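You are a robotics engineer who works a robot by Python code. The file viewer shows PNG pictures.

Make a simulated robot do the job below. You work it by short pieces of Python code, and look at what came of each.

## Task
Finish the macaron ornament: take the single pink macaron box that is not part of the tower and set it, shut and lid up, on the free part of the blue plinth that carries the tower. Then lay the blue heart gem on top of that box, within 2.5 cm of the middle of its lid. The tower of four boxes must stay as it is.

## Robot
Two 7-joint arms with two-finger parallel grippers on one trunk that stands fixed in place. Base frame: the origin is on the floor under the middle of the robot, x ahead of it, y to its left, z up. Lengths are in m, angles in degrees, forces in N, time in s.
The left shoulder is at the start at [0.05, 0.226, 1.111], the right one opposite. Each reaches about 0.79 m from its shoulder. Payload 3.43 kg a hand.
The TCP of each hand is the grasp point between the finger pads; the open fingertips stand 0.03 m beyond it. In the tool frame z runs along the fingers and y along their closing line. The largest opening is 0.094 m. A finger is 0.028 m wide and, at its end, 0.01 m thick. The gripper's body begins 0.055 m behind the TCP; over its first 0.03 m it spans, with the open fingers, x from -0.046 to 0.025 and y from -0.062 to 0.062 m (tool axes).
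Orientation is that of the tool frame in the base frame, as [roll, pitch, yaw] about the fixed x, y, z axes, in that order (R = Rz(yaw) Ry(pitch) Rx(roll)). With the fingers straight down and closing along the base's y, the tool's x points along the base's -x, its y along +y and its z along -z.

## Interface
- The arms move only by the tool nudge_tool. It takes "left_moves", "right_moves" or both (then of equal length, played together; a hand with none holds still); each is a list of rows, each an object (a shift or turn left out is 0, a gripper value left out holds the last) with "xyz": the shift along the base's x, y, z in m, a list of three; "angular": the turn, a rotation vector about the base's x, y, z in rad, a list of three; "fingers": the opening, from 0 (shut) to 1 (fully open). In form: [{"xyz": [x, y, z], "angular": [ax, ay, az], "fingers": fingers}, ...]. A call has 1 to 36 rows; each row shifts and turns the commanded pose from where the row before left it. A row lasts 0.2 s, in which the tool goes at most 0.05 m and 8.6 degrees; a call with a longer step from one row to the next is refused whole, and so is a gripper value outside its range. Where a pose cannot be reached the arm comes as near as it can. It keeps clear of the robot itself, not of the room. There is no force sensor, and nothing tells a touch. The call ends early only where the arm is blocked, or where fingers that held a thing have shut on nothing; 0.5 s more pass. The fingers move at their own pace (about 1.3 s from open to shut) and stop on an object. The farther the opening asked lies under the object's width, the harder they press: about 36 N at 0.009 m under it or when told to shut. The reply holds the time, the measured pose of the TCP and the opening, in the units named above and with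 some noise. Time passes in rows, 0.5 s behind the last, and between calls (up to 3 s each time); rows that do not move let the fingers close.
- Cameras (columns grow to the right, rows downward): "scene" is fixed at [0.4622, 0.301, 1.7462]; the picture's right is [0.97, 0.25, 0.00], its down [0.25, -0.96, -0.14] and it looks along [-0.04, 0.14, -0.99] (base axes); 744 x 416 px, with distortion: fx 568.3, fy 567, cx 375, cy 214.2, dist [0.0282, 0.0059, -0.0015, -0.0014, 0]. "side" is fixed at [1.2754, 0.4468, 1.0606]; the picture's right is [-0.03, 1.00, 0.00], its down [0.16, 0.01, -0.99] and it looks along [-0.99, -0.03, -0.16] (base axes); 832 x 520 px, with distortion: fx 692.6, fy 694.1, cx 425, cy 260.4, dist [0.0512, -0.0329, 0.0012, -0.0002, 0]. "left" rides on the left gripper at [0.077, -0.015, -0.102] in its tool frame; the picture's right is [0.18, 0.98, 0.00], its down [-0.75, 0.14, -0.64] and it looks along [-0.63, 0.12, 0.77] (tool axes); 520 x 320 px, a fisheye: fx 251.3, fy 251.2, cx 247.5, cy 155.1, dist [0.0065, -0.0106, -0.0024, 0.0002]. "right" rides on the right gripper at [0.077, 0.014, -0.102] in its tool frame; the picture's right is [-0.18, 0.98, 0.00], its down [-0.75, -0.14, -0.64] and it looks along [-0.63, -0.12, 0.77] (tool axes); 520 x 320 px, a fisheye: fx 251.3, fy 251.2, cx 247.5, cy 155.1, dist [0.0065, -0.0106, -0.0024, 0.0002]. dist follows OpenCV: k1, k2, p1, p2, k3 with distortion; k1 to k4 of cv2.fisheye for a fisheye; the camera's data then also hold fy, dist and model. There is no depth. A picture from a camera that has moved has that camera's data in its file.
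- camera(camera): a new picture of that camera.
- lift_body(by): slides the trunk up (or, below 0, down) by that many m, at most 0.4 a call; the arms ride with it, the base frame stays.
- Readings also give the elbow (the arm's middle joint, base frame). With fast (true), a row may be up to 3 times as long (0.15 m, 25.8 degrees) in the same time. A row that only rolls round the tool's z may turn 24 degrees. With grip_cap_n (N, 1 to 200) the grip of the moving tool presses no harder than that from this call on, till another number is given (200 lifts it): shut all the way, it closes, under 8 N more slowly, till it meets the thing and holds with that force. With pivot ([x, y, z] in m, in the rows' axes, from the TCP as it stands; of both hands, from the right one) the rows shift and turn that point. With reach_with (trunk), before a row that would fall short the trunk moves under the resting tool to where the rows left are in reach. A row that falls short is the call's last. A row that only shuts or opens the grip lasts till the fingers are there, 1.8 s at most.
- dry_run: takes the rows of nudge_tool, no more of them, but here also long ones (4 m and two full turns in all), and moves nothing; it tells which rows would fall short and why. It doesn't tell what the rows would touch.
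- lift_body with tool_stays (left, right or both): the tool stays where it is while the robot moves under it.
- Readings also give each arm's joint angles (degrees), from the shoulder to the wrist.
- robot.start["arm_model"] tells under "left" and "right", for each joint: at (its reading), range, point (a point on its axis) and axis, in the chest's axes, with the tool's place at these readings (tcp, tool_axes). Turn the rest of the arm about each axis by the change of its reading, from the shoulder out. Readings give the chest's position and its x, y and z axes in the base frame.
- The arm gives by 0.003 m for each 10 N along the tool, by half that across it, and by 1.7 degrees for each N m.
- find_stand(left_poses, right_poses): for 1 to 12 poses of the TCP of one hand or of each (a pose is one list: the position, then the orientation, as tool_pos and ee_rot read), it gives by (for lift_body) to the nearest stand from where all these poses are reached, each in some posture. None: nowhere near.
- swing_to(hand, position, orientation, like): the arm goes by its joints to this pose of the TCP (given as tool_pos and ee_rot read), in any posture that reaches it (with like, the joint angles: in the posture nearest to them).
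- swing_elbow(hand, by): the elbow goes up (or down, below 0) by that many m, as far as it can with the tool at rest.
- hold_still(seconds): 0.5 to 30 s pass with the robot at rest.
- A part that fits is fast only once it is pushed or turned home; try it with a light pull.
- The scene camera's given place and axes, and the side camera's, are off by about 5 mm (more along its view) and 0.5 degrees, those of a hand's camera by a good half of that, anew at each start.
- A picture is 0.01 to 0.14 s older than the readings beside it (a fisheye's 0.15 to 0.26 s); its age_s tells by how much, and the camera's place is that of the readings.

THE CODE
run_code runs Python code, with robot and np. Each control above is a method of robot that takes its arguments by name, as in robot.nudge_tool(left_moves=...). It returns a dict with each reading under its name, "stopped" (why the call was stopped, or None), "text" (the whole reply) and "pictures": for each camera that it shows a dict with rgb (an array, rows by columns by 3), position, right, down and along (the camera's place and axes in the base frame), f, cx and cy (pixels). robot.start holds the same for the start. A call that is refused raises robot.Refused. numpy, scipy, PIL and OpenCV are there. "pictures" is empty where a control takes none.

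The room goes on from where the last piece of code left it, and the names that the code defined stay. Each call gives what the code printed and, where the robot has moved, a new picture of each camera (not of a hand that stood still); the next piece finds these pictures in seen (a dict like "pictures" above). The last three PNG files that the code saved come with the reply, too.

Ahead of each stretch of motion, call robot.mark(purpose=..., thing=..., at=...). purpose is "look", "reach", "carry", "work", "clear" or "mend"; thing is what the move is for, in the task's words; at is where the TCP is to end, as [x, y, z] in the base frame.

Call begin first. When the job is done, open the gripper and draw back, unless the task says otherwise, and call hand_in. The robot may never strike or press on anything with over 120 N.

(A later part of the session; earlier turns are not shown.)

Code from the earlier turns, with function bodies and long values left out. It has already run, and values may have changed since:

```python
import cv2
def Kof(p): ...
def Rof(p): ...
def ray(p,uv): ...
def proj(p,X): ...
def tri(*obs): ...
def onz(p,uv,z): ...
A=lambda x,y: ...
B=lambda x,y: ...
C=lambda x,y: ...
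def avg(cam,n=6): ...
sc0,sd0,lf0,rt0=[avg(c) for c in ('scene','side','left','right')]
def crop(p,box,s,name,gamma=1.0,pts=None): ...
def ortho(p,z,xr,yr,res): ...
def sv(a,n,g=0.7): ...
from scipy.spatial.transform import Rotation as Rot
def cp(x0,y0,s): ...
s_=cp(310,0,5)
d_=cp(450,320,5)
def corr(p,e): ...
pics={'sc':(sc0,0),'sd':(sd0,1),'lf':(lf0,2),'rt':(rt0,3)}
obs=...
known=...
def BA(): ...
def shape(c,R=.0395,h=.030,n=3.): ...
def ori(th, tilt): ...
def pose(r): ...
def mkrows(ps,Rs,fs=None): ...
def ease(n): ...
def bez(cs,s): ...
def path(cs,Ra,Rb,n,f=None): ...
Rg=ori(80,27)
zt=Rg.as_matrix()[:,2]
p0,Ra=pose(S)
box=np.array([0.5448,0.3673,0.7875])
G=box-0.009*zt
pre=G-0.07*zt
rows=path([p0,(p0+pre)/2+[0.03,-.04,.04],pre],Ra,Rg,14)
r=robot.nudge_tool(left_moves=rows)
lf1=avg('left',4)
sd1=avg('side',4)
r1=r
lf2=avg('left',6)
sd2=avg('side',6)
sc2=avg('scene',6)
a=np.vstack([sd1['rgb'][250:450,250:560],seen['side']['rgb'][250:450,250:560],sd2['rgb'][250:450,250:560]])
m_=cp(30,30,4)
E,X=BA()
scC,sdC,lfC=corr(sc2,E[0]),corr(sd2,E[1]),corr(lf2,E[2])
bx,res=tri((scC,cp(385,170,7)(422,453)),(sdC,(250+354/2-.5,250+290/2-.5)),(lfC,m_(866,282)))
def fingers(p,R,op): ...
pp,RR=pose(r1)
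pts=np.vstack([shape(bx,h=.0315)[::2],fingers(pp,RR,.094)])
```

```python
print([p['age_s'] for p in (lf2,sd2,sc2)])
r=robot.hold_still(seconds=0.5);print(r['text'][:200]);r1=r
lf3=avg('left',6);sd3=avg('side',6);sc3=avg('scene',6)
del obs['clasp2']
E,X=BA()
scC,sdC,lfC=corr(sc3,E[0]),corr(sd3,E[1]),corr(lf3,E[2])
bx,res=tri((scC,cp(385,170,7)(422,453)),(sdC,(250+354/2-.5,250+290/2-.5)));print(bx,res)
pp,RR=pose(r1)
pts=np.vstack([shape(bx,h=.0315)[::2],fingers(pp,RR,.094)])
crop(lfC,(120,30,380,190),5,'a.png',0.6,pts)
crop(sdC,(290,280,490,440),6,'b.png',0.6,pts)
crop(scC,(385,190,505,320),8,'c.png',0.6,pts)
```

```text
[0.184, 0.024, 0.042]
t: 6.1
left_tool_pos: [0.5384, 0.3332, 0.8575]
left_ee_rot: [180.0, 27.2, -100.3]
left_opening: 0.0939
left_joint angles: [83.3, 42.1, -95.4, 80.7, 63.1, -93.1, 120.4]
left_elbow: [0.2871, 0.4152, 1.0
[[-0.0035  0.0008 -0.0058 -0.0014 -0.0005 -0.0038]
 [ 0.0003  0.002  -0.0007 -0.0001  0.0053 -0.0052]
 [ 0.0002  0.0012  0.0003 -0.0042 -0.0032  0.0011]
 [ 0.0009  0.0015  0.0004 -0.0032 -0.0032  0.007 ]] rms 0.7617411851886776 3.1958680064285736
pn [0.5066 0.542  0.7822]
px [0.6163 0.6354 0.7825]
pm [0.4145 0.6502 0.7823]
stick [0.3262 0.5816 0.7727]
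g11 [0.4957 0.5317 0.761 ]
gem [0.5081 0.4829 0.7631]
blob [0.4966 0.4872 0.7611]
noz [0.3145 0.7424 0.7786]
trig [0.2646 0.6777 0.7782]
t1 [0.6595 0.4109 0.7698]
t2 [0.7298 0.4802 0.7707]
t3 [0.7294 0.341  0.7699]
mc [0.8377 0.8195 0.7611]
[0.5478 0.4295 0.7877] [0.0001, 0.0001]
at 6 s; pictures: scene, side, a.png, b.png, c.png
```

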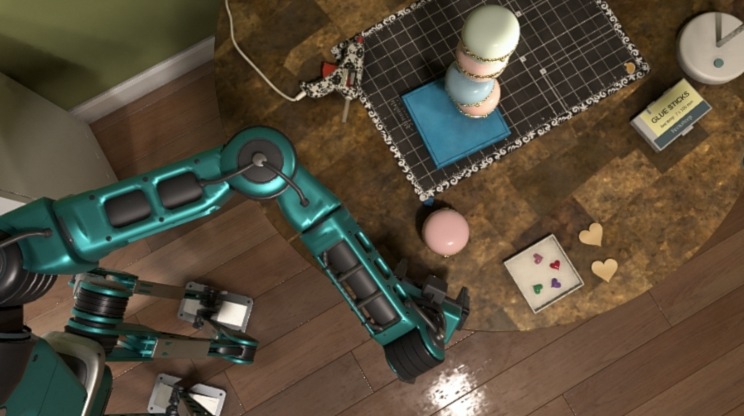

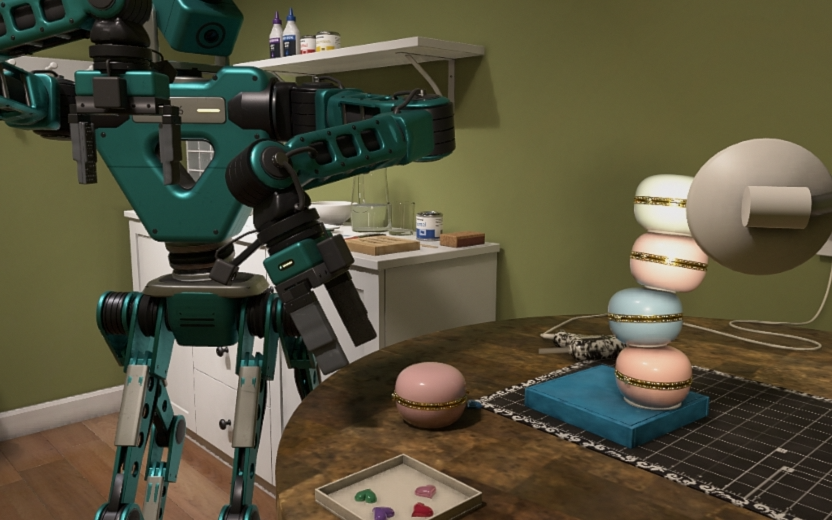

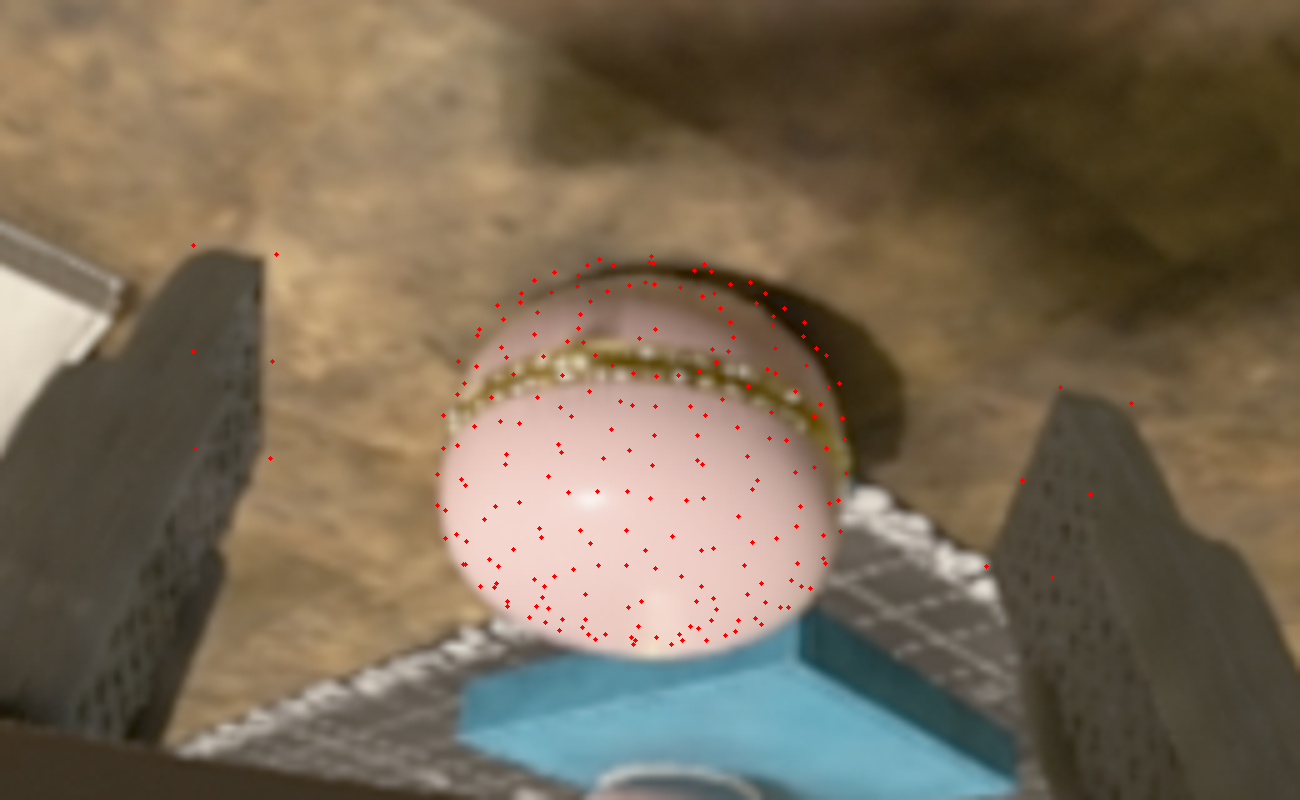

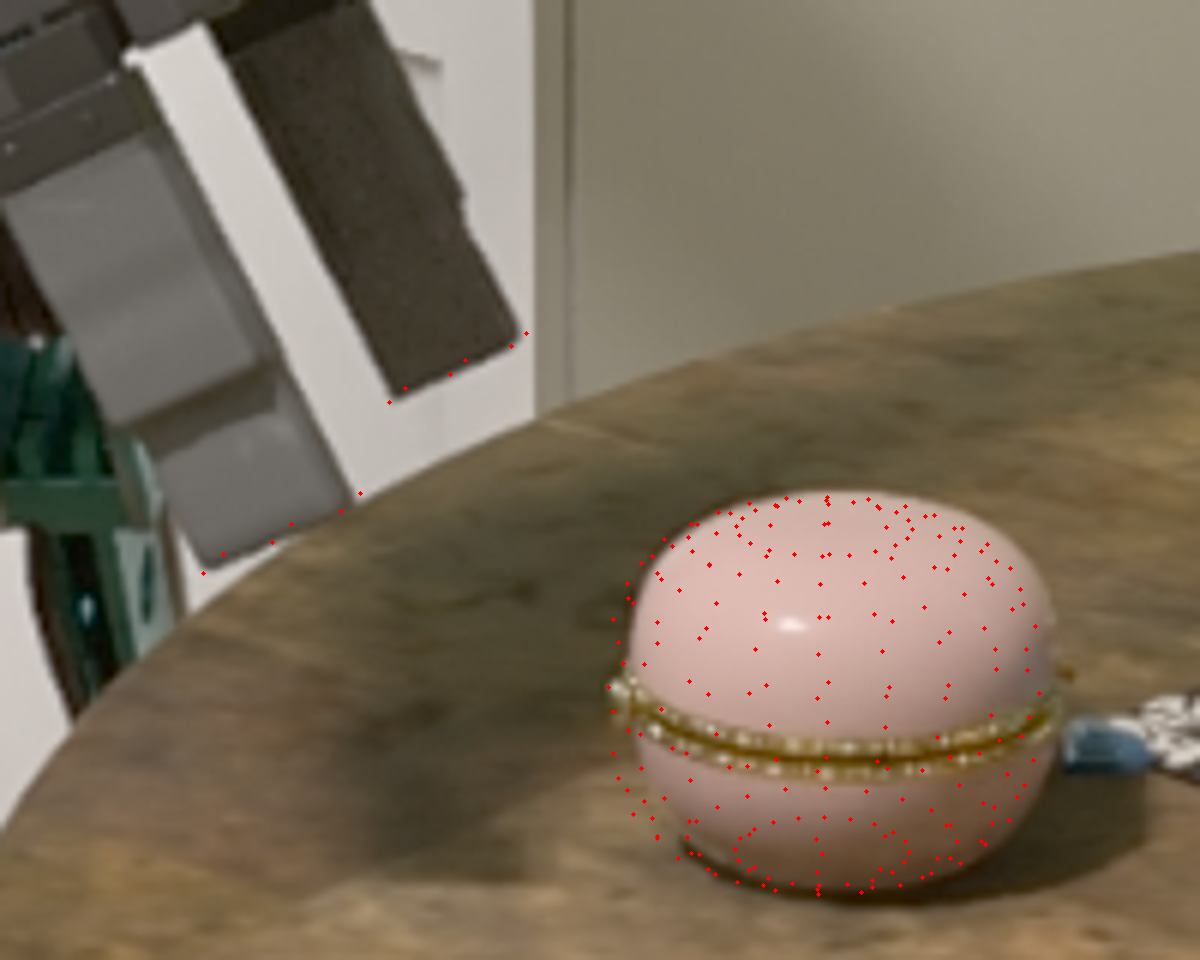

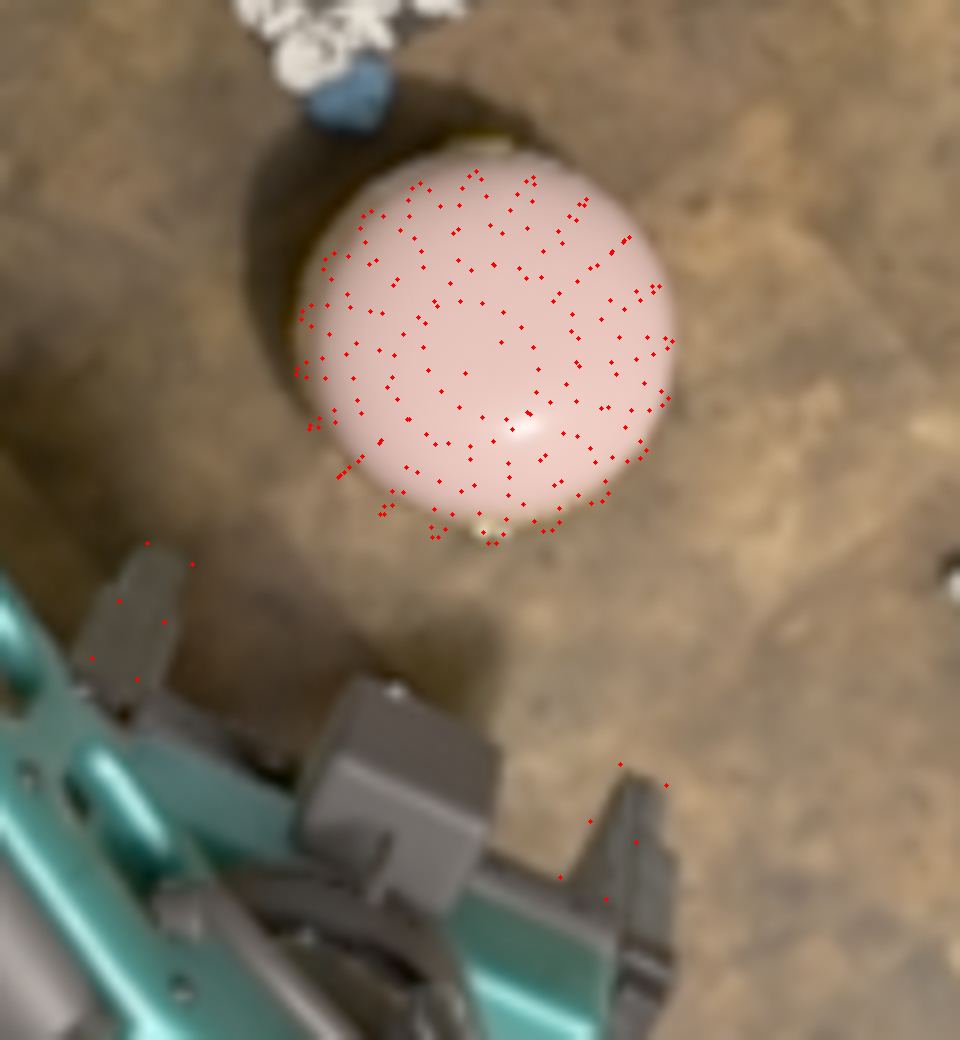

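```python
pics['lf3']=(lf3,2)
T=lambda x,y,z=.03: pp+RR.apply([x,y,z])
k_=cp(120,30,5)
known+= [('lf3',k_(263,260),T(.013,-.0475,.0295),1.),('lf3',k_(262,445),T(-.013,-.0475,.0295),1.5),('lf3',k_(1061,392),T(.013,.0475,.0295),1.),('lf3',k_(992,555),T(-.013,.0475,.0295),1.5),
('sc',cp(385,190,8)(166,553),T(-.013,.052,.0295),.7),('sc',cp(385,190,8)(643,779),T(-.013,-.052,.0295),.6),
('sd',cp(290,280,6)(458,370),T(0,.05,.0295),.6),('sd',cp(290,280,6)(282,536),T(0,-.052,.0295),.6)]
E,X=BA()
scC,sdC,lfC=corr(sc3,E[0]),corr(sd3,E[1]),corr(lf3,E[2])
bx,res=tri((scC,cp(385,190,8)(486,337)),(sdC,cp(290,280,6)(842,690)),(lfC,k_(645,466)));print(bx,res)
pts=np.vstack([shape(bx,h=.0315),fingers(pp,RR,.094)])
crop(lfC,(120,30,380,190),5,'a.png',0.6,pts)
tw=[]
for n,a,b in [('t1',s_(840,478),C(654,908)),('t2',s_(797,412),C(622,665)),('t3',s_(862,262),C(715,445)),('t4',s_(903,168),C(728,208))]:
    t,e=tri((scC,a),(sdC,b));tw.append(t);print(n,t,e)
print('plinth bottom', [onz(sdC,d_(908,642),z) for z in (.760,.761,.762)])
```

```text
[[-0.0037  0.001  -0.0045 -0.0015 -0.0001 -0.0028]
 [-0.0004  0.0004  0.0004 -0.0015  0.0057 -0.0053]
 [ 0.001   0.0017  0.0007 -0.0039 -0.006   0.0012]
 [ 0.001   0.0016  0.0005 -0.0032 -0.0031  0.0076]] rms 0.7331701393390425 2.881548603734321
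pn [0.5067 0.5414 0.7829]
px [0.6163 0.6346 0.7833]
pm [0.4151 0.6495 0.783 ]
stick [0.3268 0.5812 0.7732]
g11 [0.4959 0.5311 0.7617]
gem [0.5082 0.4824 0.7638]
blob [0.4967 0.4868 0.7618]
noz [0.3153 0.7415 0.7793]
trig [0.2654 0.6769 0.7792]
t1 [0.659  0.4105 0.7706]
t2 [0.7293 0.4796 0.7716]
t3 [0.7288 0.3406 0.7706]
mc [0.8374 0.818  0.7617]
[0.5474 0.4331 0.7881] [0.0007, 0.0005, 0.0003]
t1 [0.5427 0.6744 0.8117] [0.0003, 0.0003]
t2 [0.5189 0.6686 0.8729] [0.001, 0.001]
t3 [0.5221 0.6907 0.936 ] [0.0009, 0.0009]
t4 [0.5219 0.6898 1.    ] [0.0005, 0.0005]
plinth bottom [array([0.6102, 0.636 , 0.76  ]), array([0.6125, 0.6354, 0.761 ]), array([0.6147, 0.6348, 0.762 ])]
at 6 s; pictures: a.png
```

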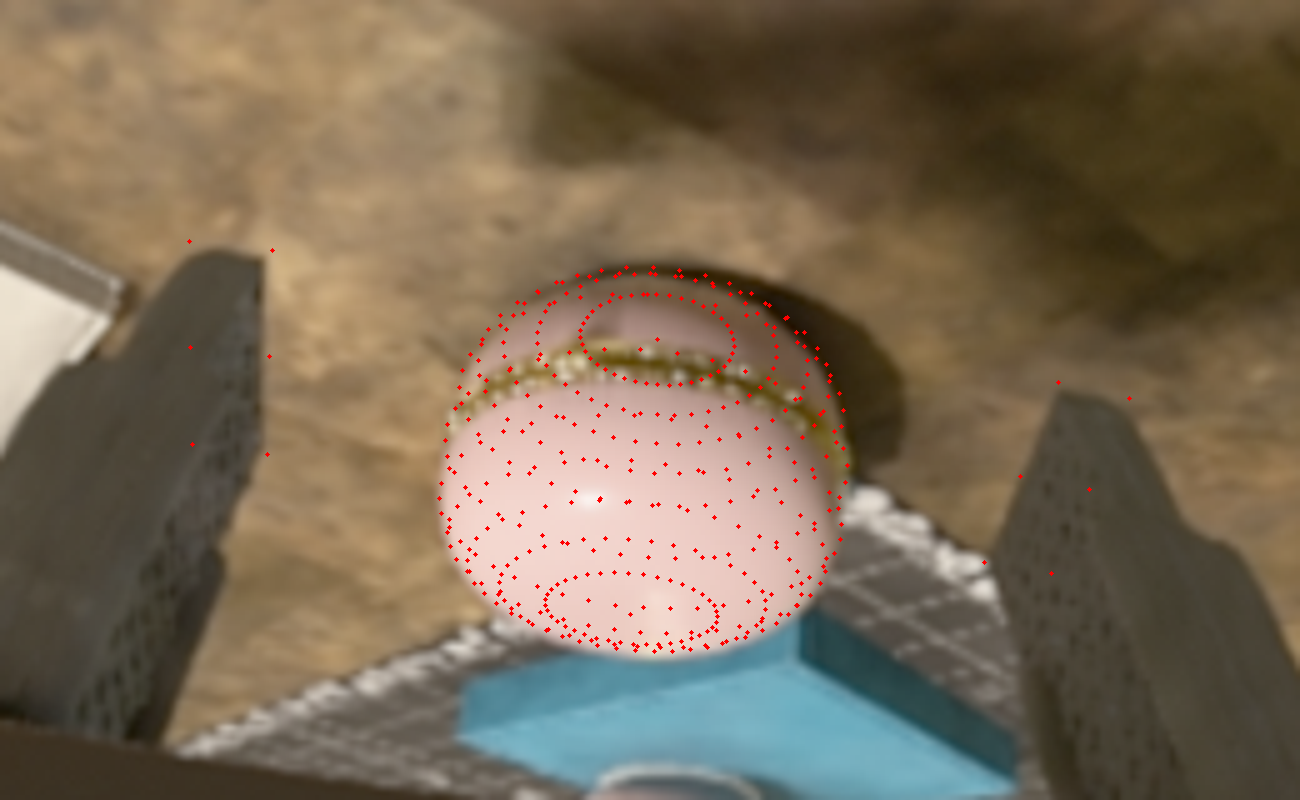

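```python
box=np.array([0.5474,0.4335,0.789])
G=box-0.012*zt
robot.mark(purpose='reach',thing='single pink macaron box',at=[float(x) for x in G])
pp,RR=pose(r1)
mid=G-0.05*zt+0.025*Rg.as_matrix()[:,0]
rows=path([pp,mid,G],Rg,Rg,8)
r=robot.nudge_tool(left_moves=rows);print(r['text'][:260])
pp,RR=pose(r);print(G)
lf4=avg('left',3);sd4=avg('side',3);sc4=avg('scene',3)
pts=np.vstack([shape(box,h=.0315)[::3],fingers(pp,RR,.094)])
crop(corr(lf4,E[2]),(100,20,400,240),4,'a.png',0.6,pts)
crop(corr(sd4,E[1]),(330,290,530,450),5,'b.png',0.6,pts)
```

```text
t: 8.1
left_tool_pos: [0.5463, 0.4288, 0.8005]
left_ee_rot: [179.9, 27.1, -99.8]
left_opening: 0.0939
left_joint angles: [78.2, 46.8, -97.8, 68.9, 61.5, -79.8, 109.9]
left_elbow: [0.268, 0.4335, 1.0622]
right_tool_pos: [0.4065, 0.0509, 1.0369]
right_ee_rot: [1
[0.5465 0.4281 0.7997]
at 8 s; pictures: scene, left, side, a.png, b.png
```

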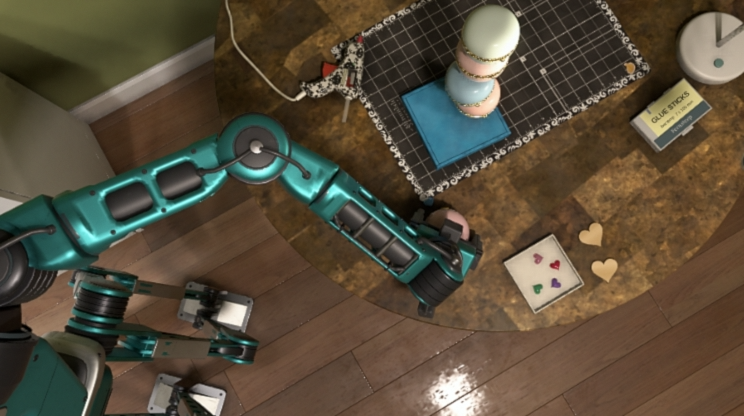

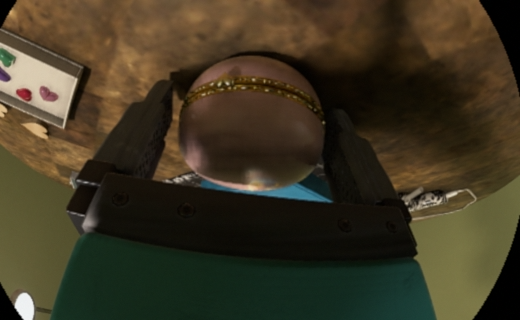

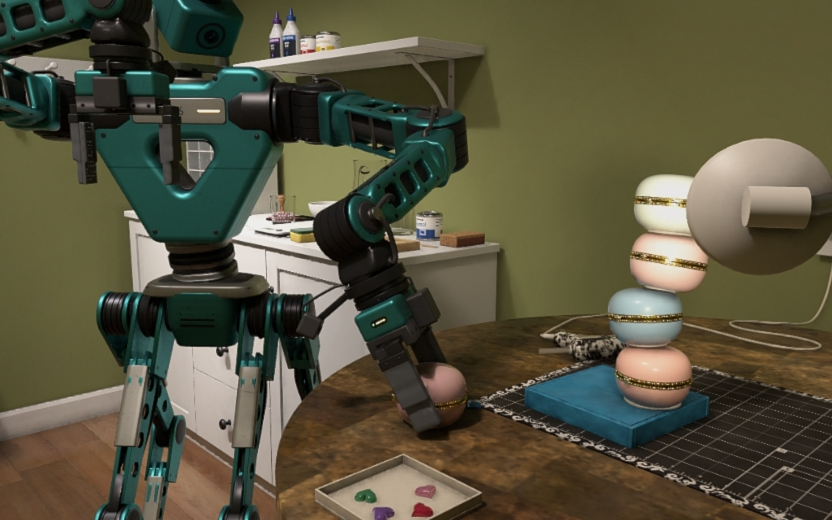

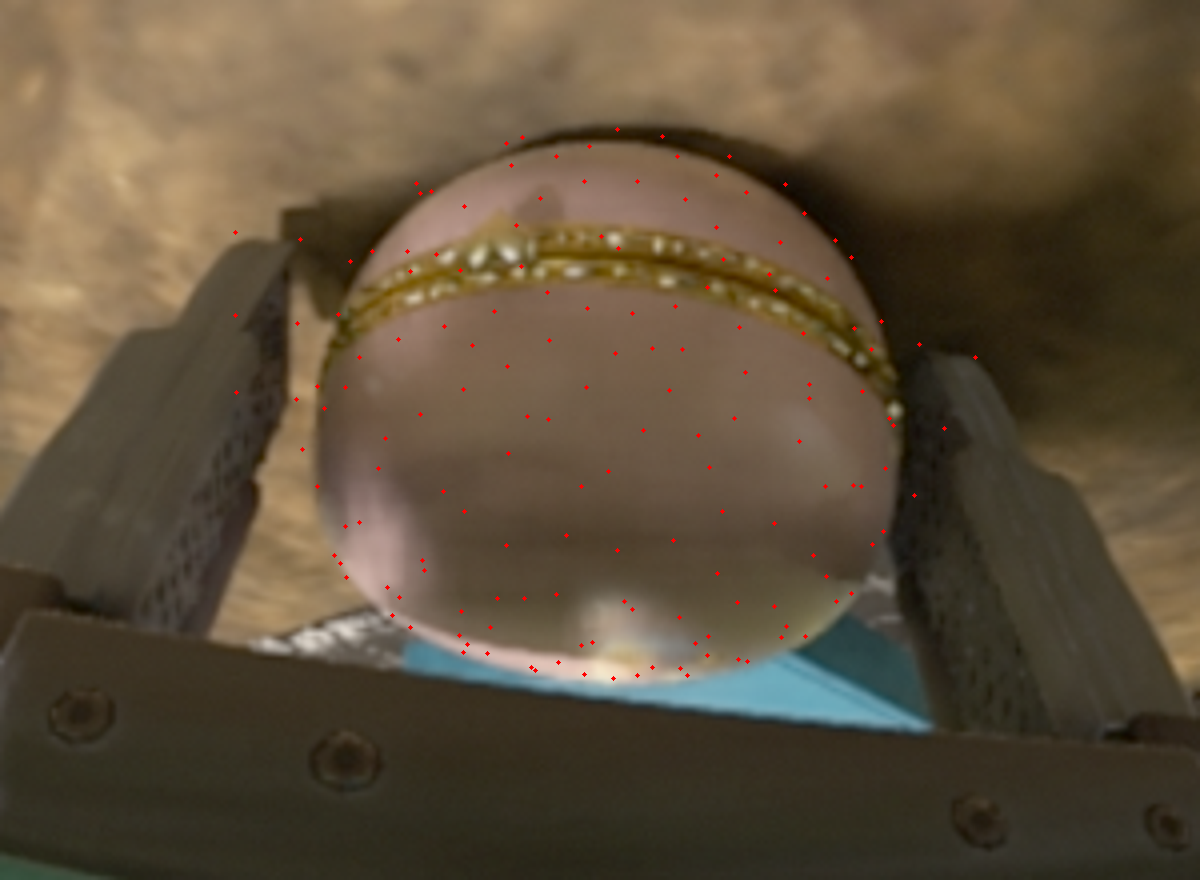

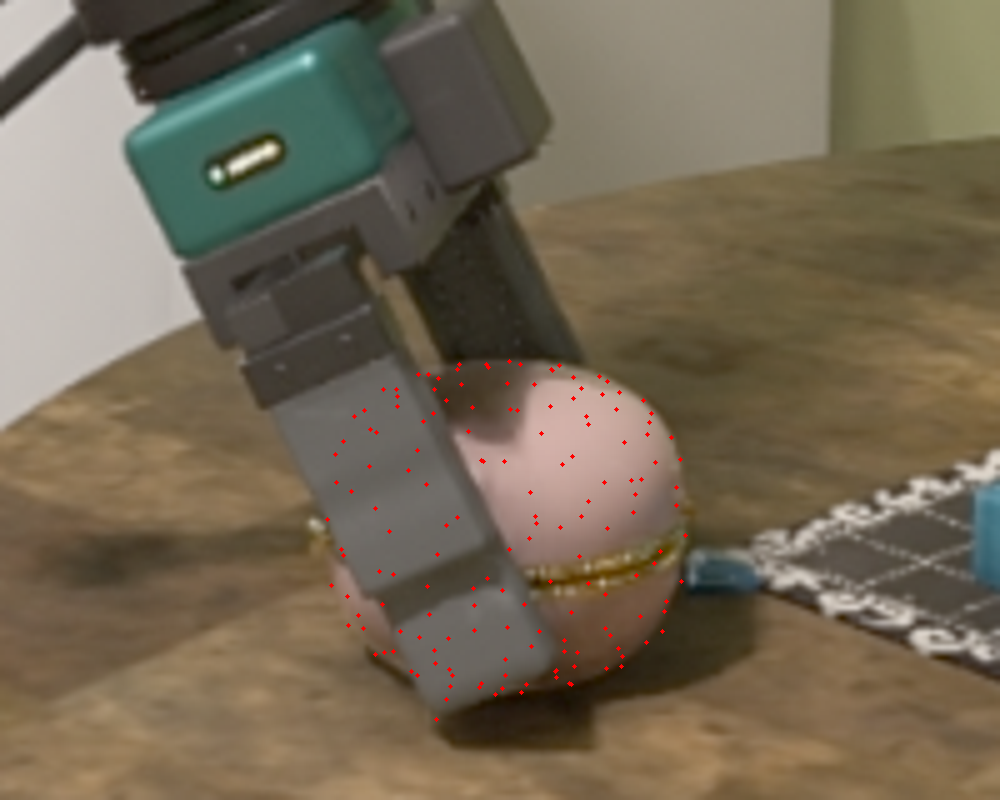

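```python
r=robot.nudge_tool(left_moves=[{'fingers':0.0}],grip_cap_n=20);print(r['text'][:260],r['stopped'])
pp,RR=pose(r);rG=r
pn=X['pn'];u=(X['px']-pn);u/=np.linalg.norm(u);v=X['pm']-pn;v/=np.linalg.norm(v)
for a,b in [(.035,.036),(.033,.034),(.036,.033),(.032,.038),(.038,.038)]:
    s=pn+a*u+b*v;print(a,b,s,[round(float(np.linalg.norm((t-s)[:2])),4) for t in tw])
```

```text
t: 9.3
left_tool_pos: [0.5442, 0.4277, 0.801]
left_ee_rot: [179.9, 27.1, -99.8]
left_opening: 0.0781
left_joint angles: [78.2, 46.9, -97.7, 69.2, 61.4, -79.9, 110.0]
left_elbow: [0.268, 0.4335, 1.0622]
right_tool_pos: [0.4065, 0.0509, 1.0368]
right_ee_rot: [17 None
0.035 0.036 [0.5101 0.5916 0.783 ] [0.089, 0.0775, 0.0999, 0.0989]
0.033 0.034 [0.5099 0.5887 0.783 ] [0.0917, 0.0804, 0.1027, 0.1017]
0.036 0.033 [0.5128 0.5899 0.783 ] [0.0896, 0.0789, 0.1012, 0.1003]
0.032 0.038 [0.5065 0.5911 0.783 ] [0.0908, 0.0784, 0.1008, 0.0998]
0.038 0.038 [0.5111 0.595  0.783 ] [0.0854, 0.074, 0.0963, 0.0954]
at 9 s; pictures: scene, left, side
```

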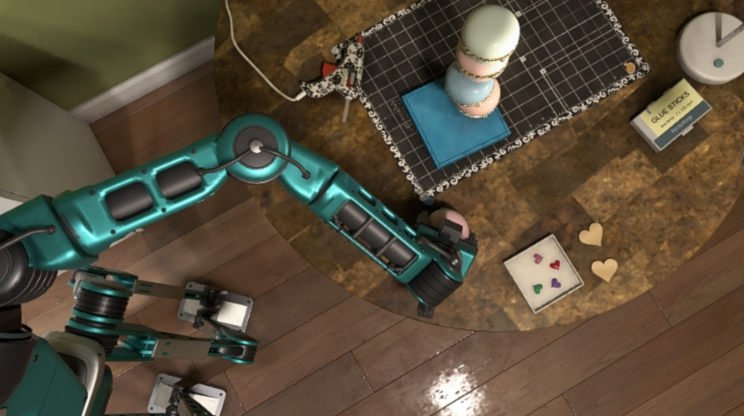

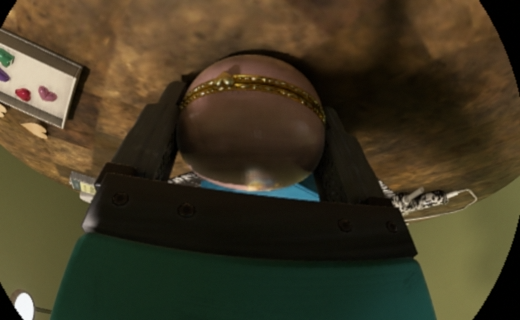

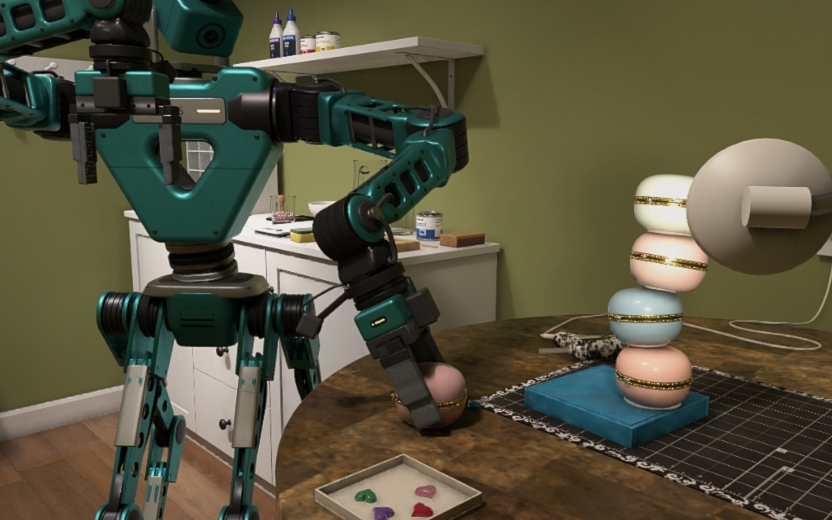

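```python
PL=np.array([0.5085,0.5853,0.8243])
hov=PL+[-0.001,-0.009,0.013]
robot.mark(purpose='carry',thing='single pink macaron box',at=[float(x) for x in PL])
rows=path([pp,pp+[0,0,.075],hov+[0,-.07,.025],hov],Rg,Rg,12)
r=robot.nudge_tool(left_moves=rows);print(r['text'][:260],r['stopped'])
pp,RR=pose(r);print(hov)
lf5=avg('left',3);sd5=avg('side',3);sc5=avg('scene',3)
bh=pp+[.001,.005,-.012]
pts=np.vstack([shape(bh,h=.0315)[::3],fingers(pp,RR,.078),X['pn'],X['px'],X['pm']])
crop(corr(lf5,E[2]),(100,0,400,220),4,'a.png',0.6,pts)
crop(corr(sd5,E[1]),(500,260,720,450),5,'b.png',0.6,pts)
```

```text
t: 12.1
left_tool_pos: [0.5107, 0.5769, 0.8374]
left_ee_rot: [179.9, 27.1, -99.8]
left_opening: 0.0781
left_joint angles: [79.5, 61.1, -94.6, 63.4, 63.6, -73.7, 90.1]
left_elbow: [0.2133, 0.4815, 1.0806]
right_tool_pos: [0.4066, 0.051, 1.0368]
right_ee_rot: [1 None
[0.5075 0.5763 0.8373]
at 12 s; pictures: scene, left, side, a.png, b.png
```

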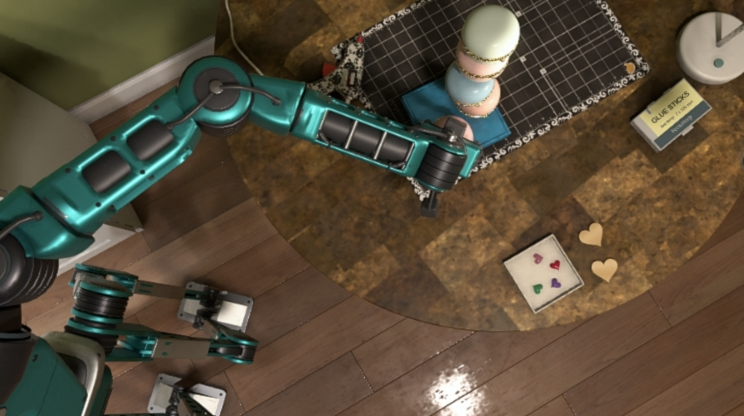

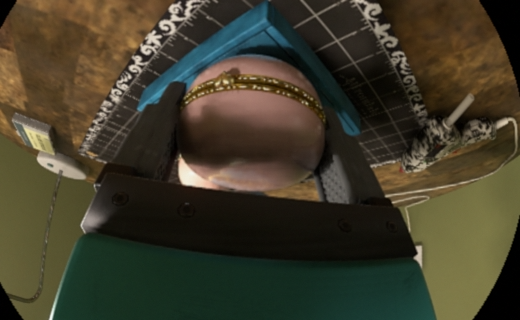

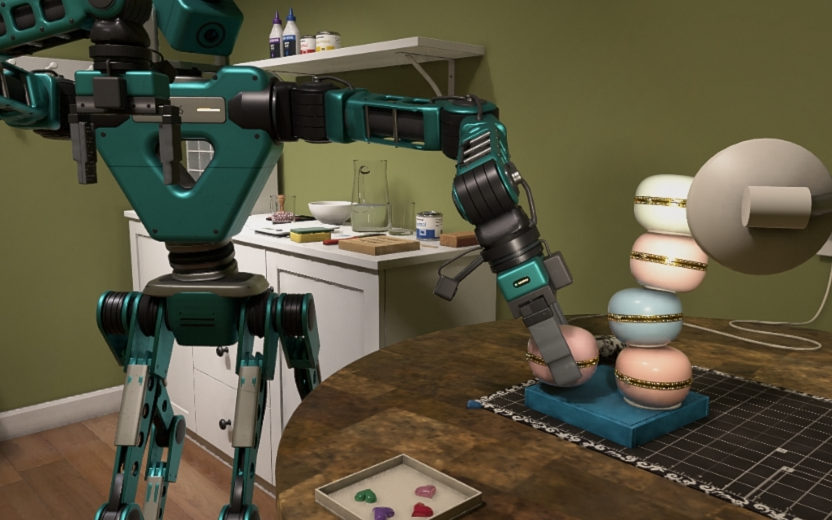

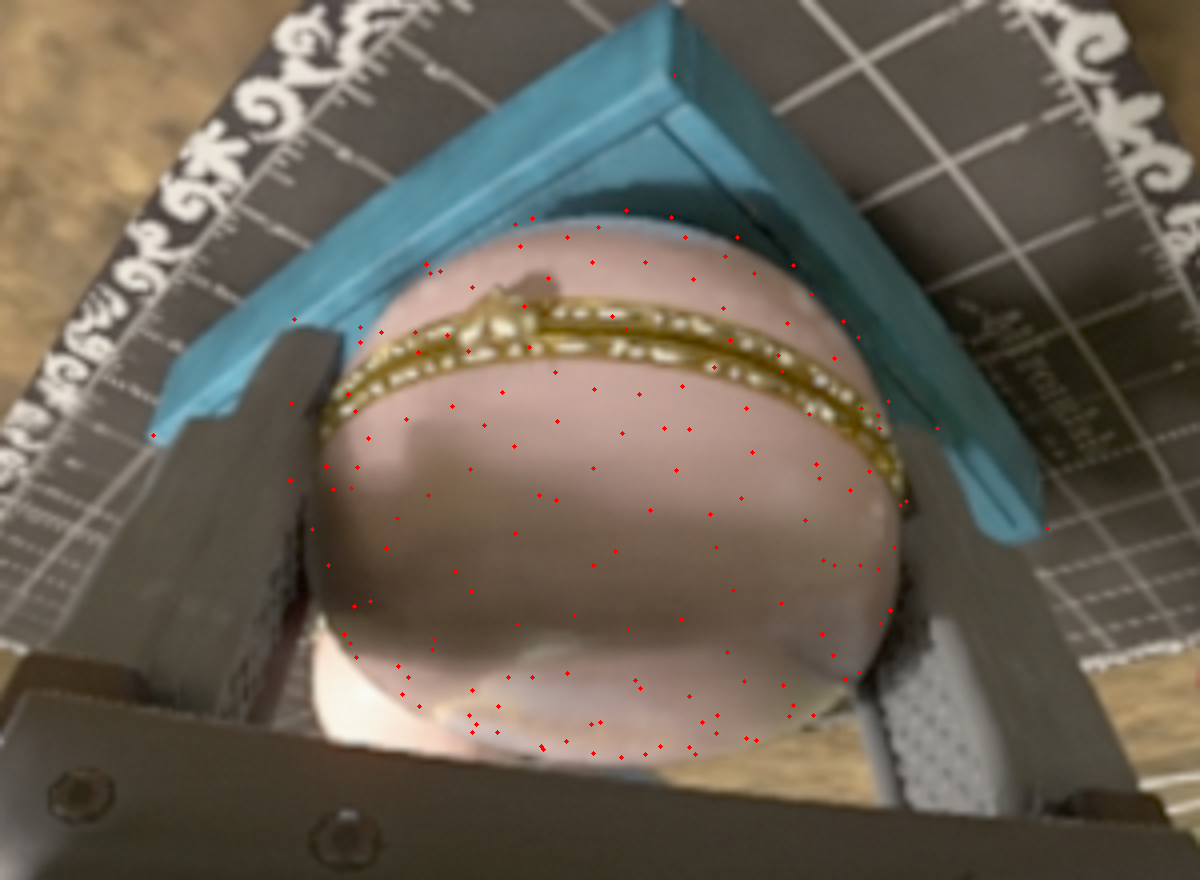

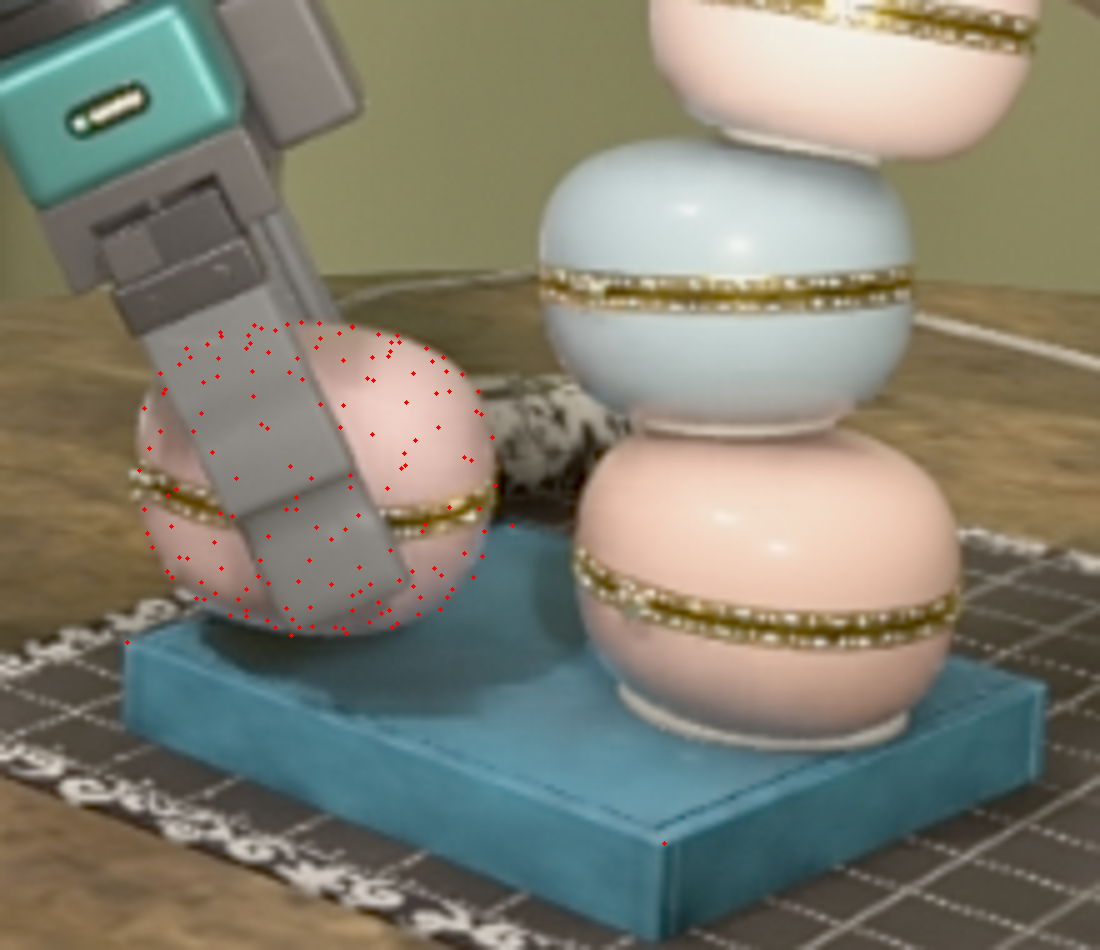

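```python
PL=np.array([0.5078,0.5858,0.8237])
robot.mark(purpose='carry',thing='single pink macaron box',at=[float(x) for x in PL])
rows=path([pp,np.r_[PL[:2],pp[2]-.003],PL],Rg,Rg,5)
r=robot.nudge_tool(left_moves=rows);print(r['text'][:260],r['stopped'])
pp,RR=pose(r)
sd6=avg('side',3);sc6=avg('scene',3);lf6=avg('left',3)
bh=pp+[.001,.005,-.012]
crop(corr(lf6,E[2]),(100,0,400,220),4,'a.png',0.6)
crop(corr(sd6,E[1]),(500,260,720,450),5,'b.png',0.6)
```

```text
t: 13.3
left_tool_pos: [0.5069, 0.5855, 0.8233]
left_ee_rot: [-180.0, 27.2, -99.8]
left_opening: 0.0781
left_joint angles: [77.7, 61.0, -94.5, 61.3, 63.7, -71.3, 89.2]
left_elbow: [0.211, 0.48, 1.0726]
right_tool_pos: [0.4062, 0.0507, 1.037]
right_ee_rot: [179 None
at 13 s; pictures: scene, left, side, a.png, b.png
```

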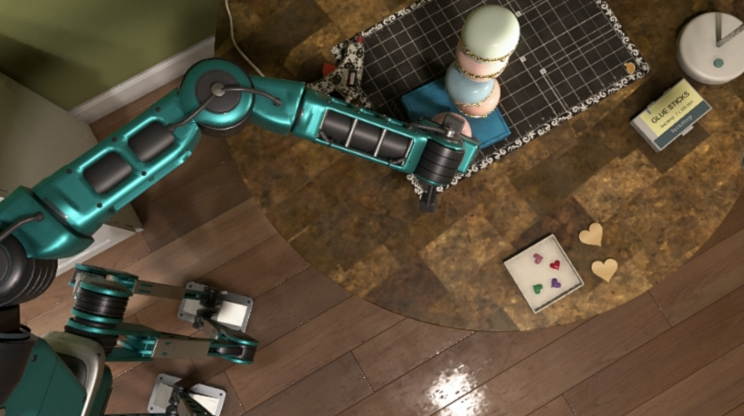

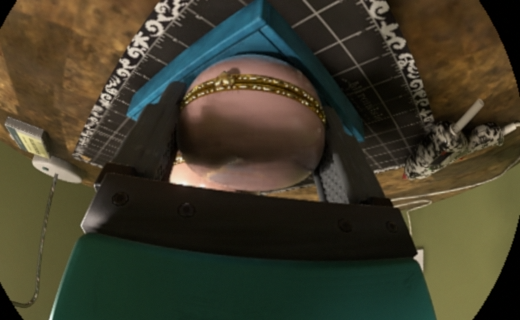

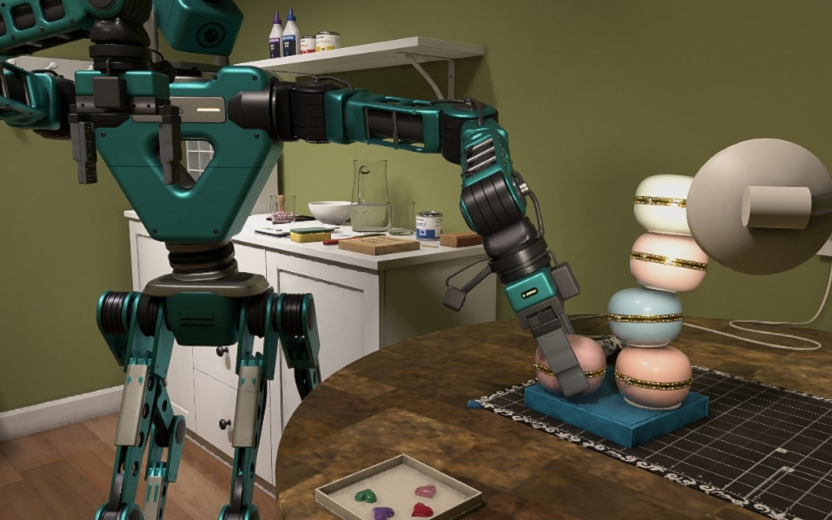

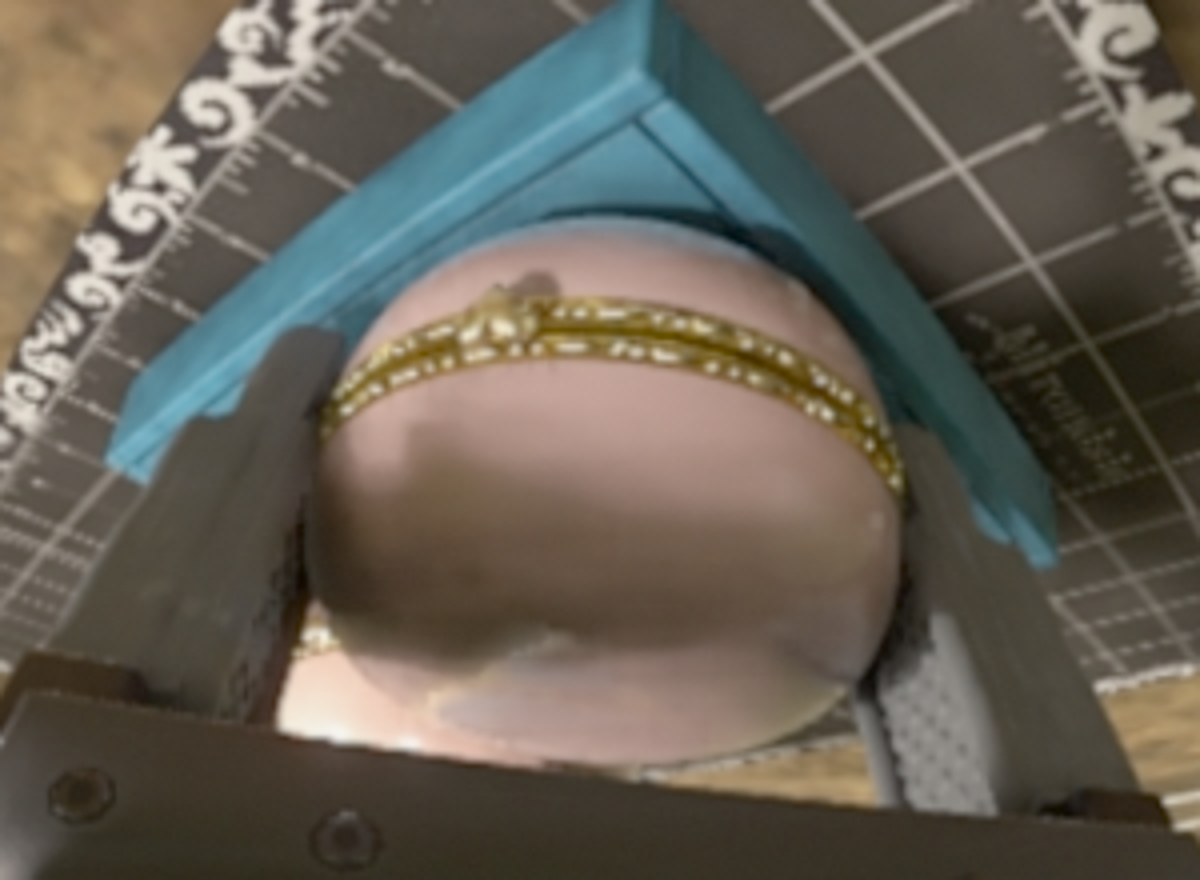

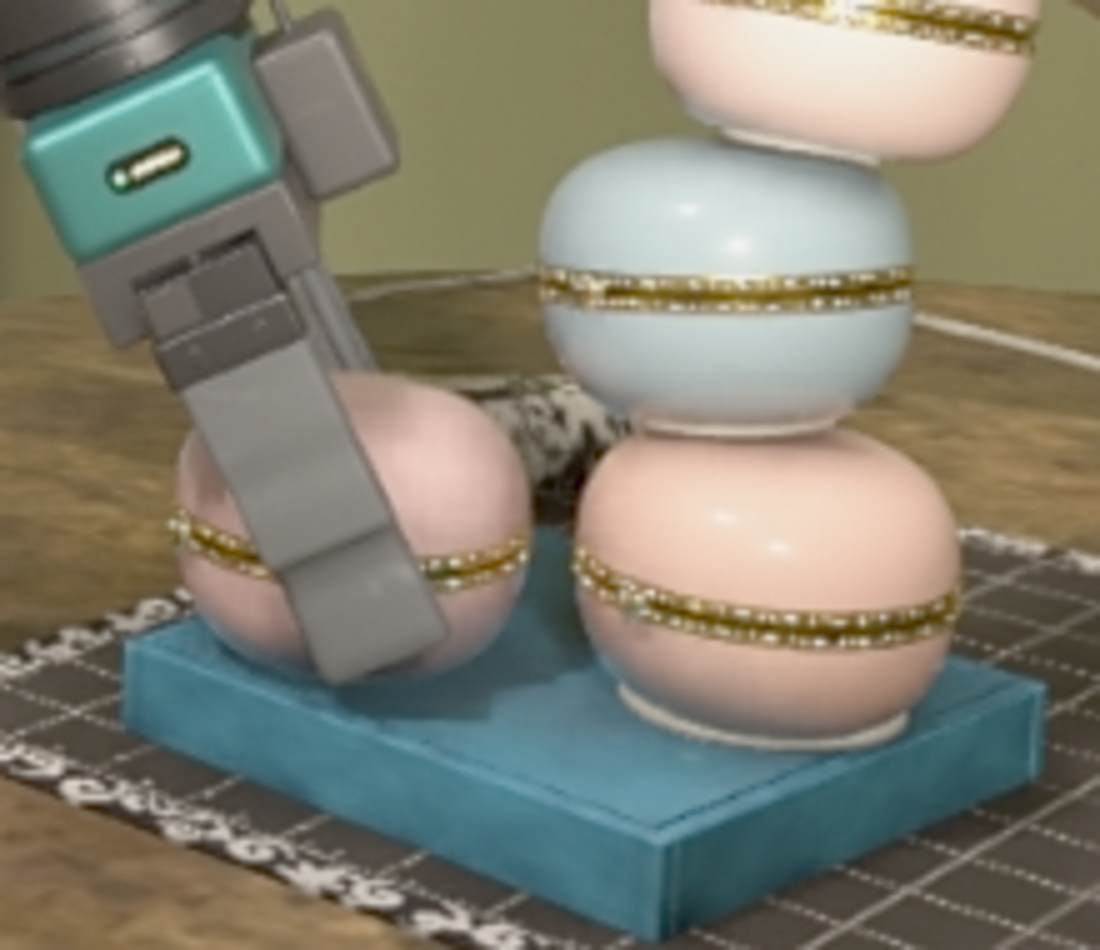

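```python
from scipy.spatial import cKDTree
def cuboid(x,y,z,n=5):
    return np.array([[a,b,c] for a in np.linspace(*x,n) for b in np.linspace(*y,n) for c in np.linspace(*z,n)])
def gmodel(op):
    g=[cuboid((-.025,.025),(-.048,.048),(-.107,-.055),7),cuboid((-.046,-.02),(-.017,.017),(-.1,-.058)),cuboid((-.045,.045),(-.045,.045),(-.23,-.107),7),cuboid((.06,.1),(-.03,0),(-.125,-.09))]
    for s in(-1,1):
        g+=[cuboid((-.014,.014),(s*op/2,s*(op/2+.01)),(0,.03)),cuboid((-.016,.016),(s*op/2,s*(op/2+.016)),(-.066,0),7)]
    return np.vstack(g)
boxP=np.array([.508,.5905,.8135])
OB=cKDTree(np.vstack([shape(t,R=.041,h=.032) for t in tw]));OBb=cKDTree(shape(boxP,h=.032))
def check(p,R,op,rows):
    out=[]
    for w in rows:
        p=p+np.array(w.get('xyz',[0,0,0]));R=Rot.from_rotvec(w.get('angular',[0,0,0]))*R
        if 'fingers' in w: op=w['fingers']*.094
        g=p+R.apply(gmodel(op));out.append([*p,op,OB.query(g)[0].min(),OBb.query(g)[0].min(),g[:,2].min(),np.degrees(np.linalg.norm(w.get('angular',[0,0,0])))])
    print(np.array(out))
scC0=corr(sc0,E[0]);g_=cp(410,185,28)
print('gem tip',onz(scC0,g_(600,615),.764),'l',onz(scC0,g_(370,495),.764),'r',onz(scC0,g_(655,345),.764))
print('mat edge az',np.degrees(np.arctan2(*(X['mc']-onz(scC0,g_(330,495),.762))[[1,0]])))
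Rm=ori(134,0)
preg=np.array([.513,.477,.822])
n=14;s=ease(n)
ps=bez([pp,pp+[-.008,-.045,.045],preg+[-.008,.005,.05],preg],s)
w=np.clip((np.arange(n+1)-3)/(n-3),0,1);w=np.interp(w,np.linspace(0,1,12),ease(11))
rv=(Rm*Rg.inv()).as_rotvec();Rs=[Rot.from_rotvec(rv*x)*Rg for x in w]
fs=np.interp(np.arange(n+1),[0,8,13],[1,1,.42])
rows=mkrows(ps,Rs,fs);check(pp,Rg,.094,rows)
print(robot.dry_run(left_moves=rows+[{'xyz':[0,0,-.032]}])['text'])
```

```text
gem tip [0.5148 0.474  0.764 ] l [0.499  0.4778 0.764 ] r [0.514  0.4916 0.764 ]
mat edge az 44.969837148909946
[[0.5065 0.5832 0.8256 0.094  0.0339 0.0075 0.7925 0.    ]
 [0.5056 0.5773 0.8309 0.094  0.0397 0.0078 0.7978 0.    ]
 [0.5045 0.5681 0.8382 0.094  0.049  0.0074 0.8051 0.    ]
 [0.5038 0.5584 0.8447 0.094  0.0579 0.0088 0.8112 1.8808]
 [0.5033 0.548  0.8502 0.094  0.0656 0.0111 0.8159 4.5677]
 [0.5032 0.5371 0.8545 0.094  0.0727 0.0141 0.8193 6.7171]
 [0.5034 0.5258 0.8574 0.094  0.08   0.0178 0.8217 6.7171]
 [0.5041 0.5141 0.8583 0.094  0.087  0.0218 0.8225 6.7171]
 [0.5053 0.5026 0.8565 0.0831 0.0954 0.0249 0.8214 6.7171]
 [0.507  0.4921 0.8515 0.0722 0.1021 0.0308 0.8175 6.7171]
 [0.5091 0.4841 0.8433 0.0613 0.106  0.0357 0.8105 6.7171]
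 [0.5111 0.4792 0.8329 0.0504 0.1038 0.0399 0.8015 6.7171]
 [0.5125 0.4774 0.8252 0.0395 0.1003 0.0413 0.7948 4.5677]
 [0.513  0.477  0.822  0.0395 0.0977 0.0412 0.792  1.8808]]
every row is in reach
at 13 s; pictures: scene, side
```

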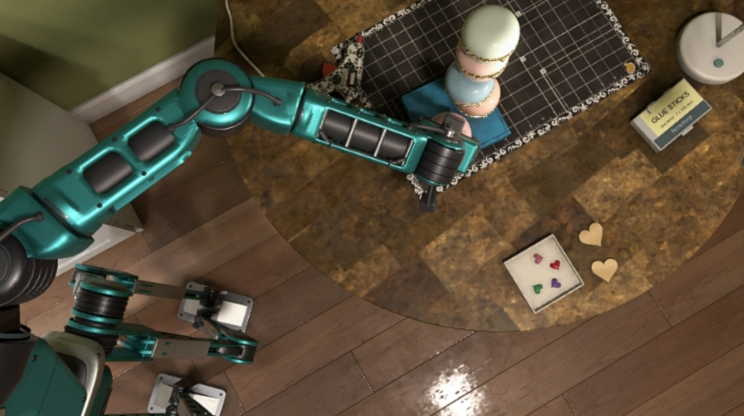

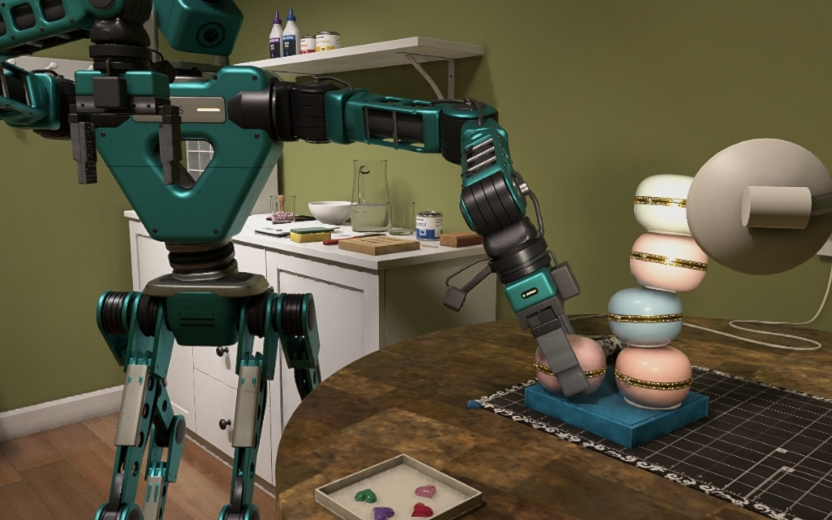

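```python
preg=np.array([.518,.473,.818])
ps=bez([pp,pp+[-.008,-.045,.045],preg+[-.012,.005,.055],preg],s)
rows=mkrows(ps,Rs,fs)
robot.mark(purpose='clear',thing='single pink macaron box',at=[float(x) for x in pp])
r=robot.nudge_tool(left_moves=[{'fingers':1.0}]);print(r['text'][:130],r['stopped'])
robot.mark(purpose='reach',thing='blue heart gem',at=[.517,.474,.791])
r=robot.nudge_tool(left_moves=rows);print(r['text'][:260],r['stopped'])
pp,RR=pose(r)
sd7=avg('side',5);sc7=avg('scene',5);lf7=avg('left',8)
crop(lf7,(195,40,315,140),10,'a.png',0.6)
crop(sd7,(420,310,700,450),5,'b.png',0.6)
```

```text
t: 14.1
left_tool_pos: [0.5087, 0.5856, 0.8221]
left_ee_rot: [179.9, 27.2, -99.8]
left_opening: 0.0938
left_joint angles: [77.5, 6 None
t: 17.4
left_tool_pos: [0.5166, 0.4716, 0.8186]
left_ee_rot: [179.9, 0.2, -45.8]
left_opening: 0.0542
left_joint angles: [75.3, 56.4, -85.9, 59.4, 87.1, -79.1, 137.2]
left_elbow: [0.227, 0.4685, 1.0639]
right_tool_pos: [0.4064, 0.0508, 1.0369]
right_ee_rot: [1 None
at 18 s; pictures: scene, left, side, a.png, b.png
```

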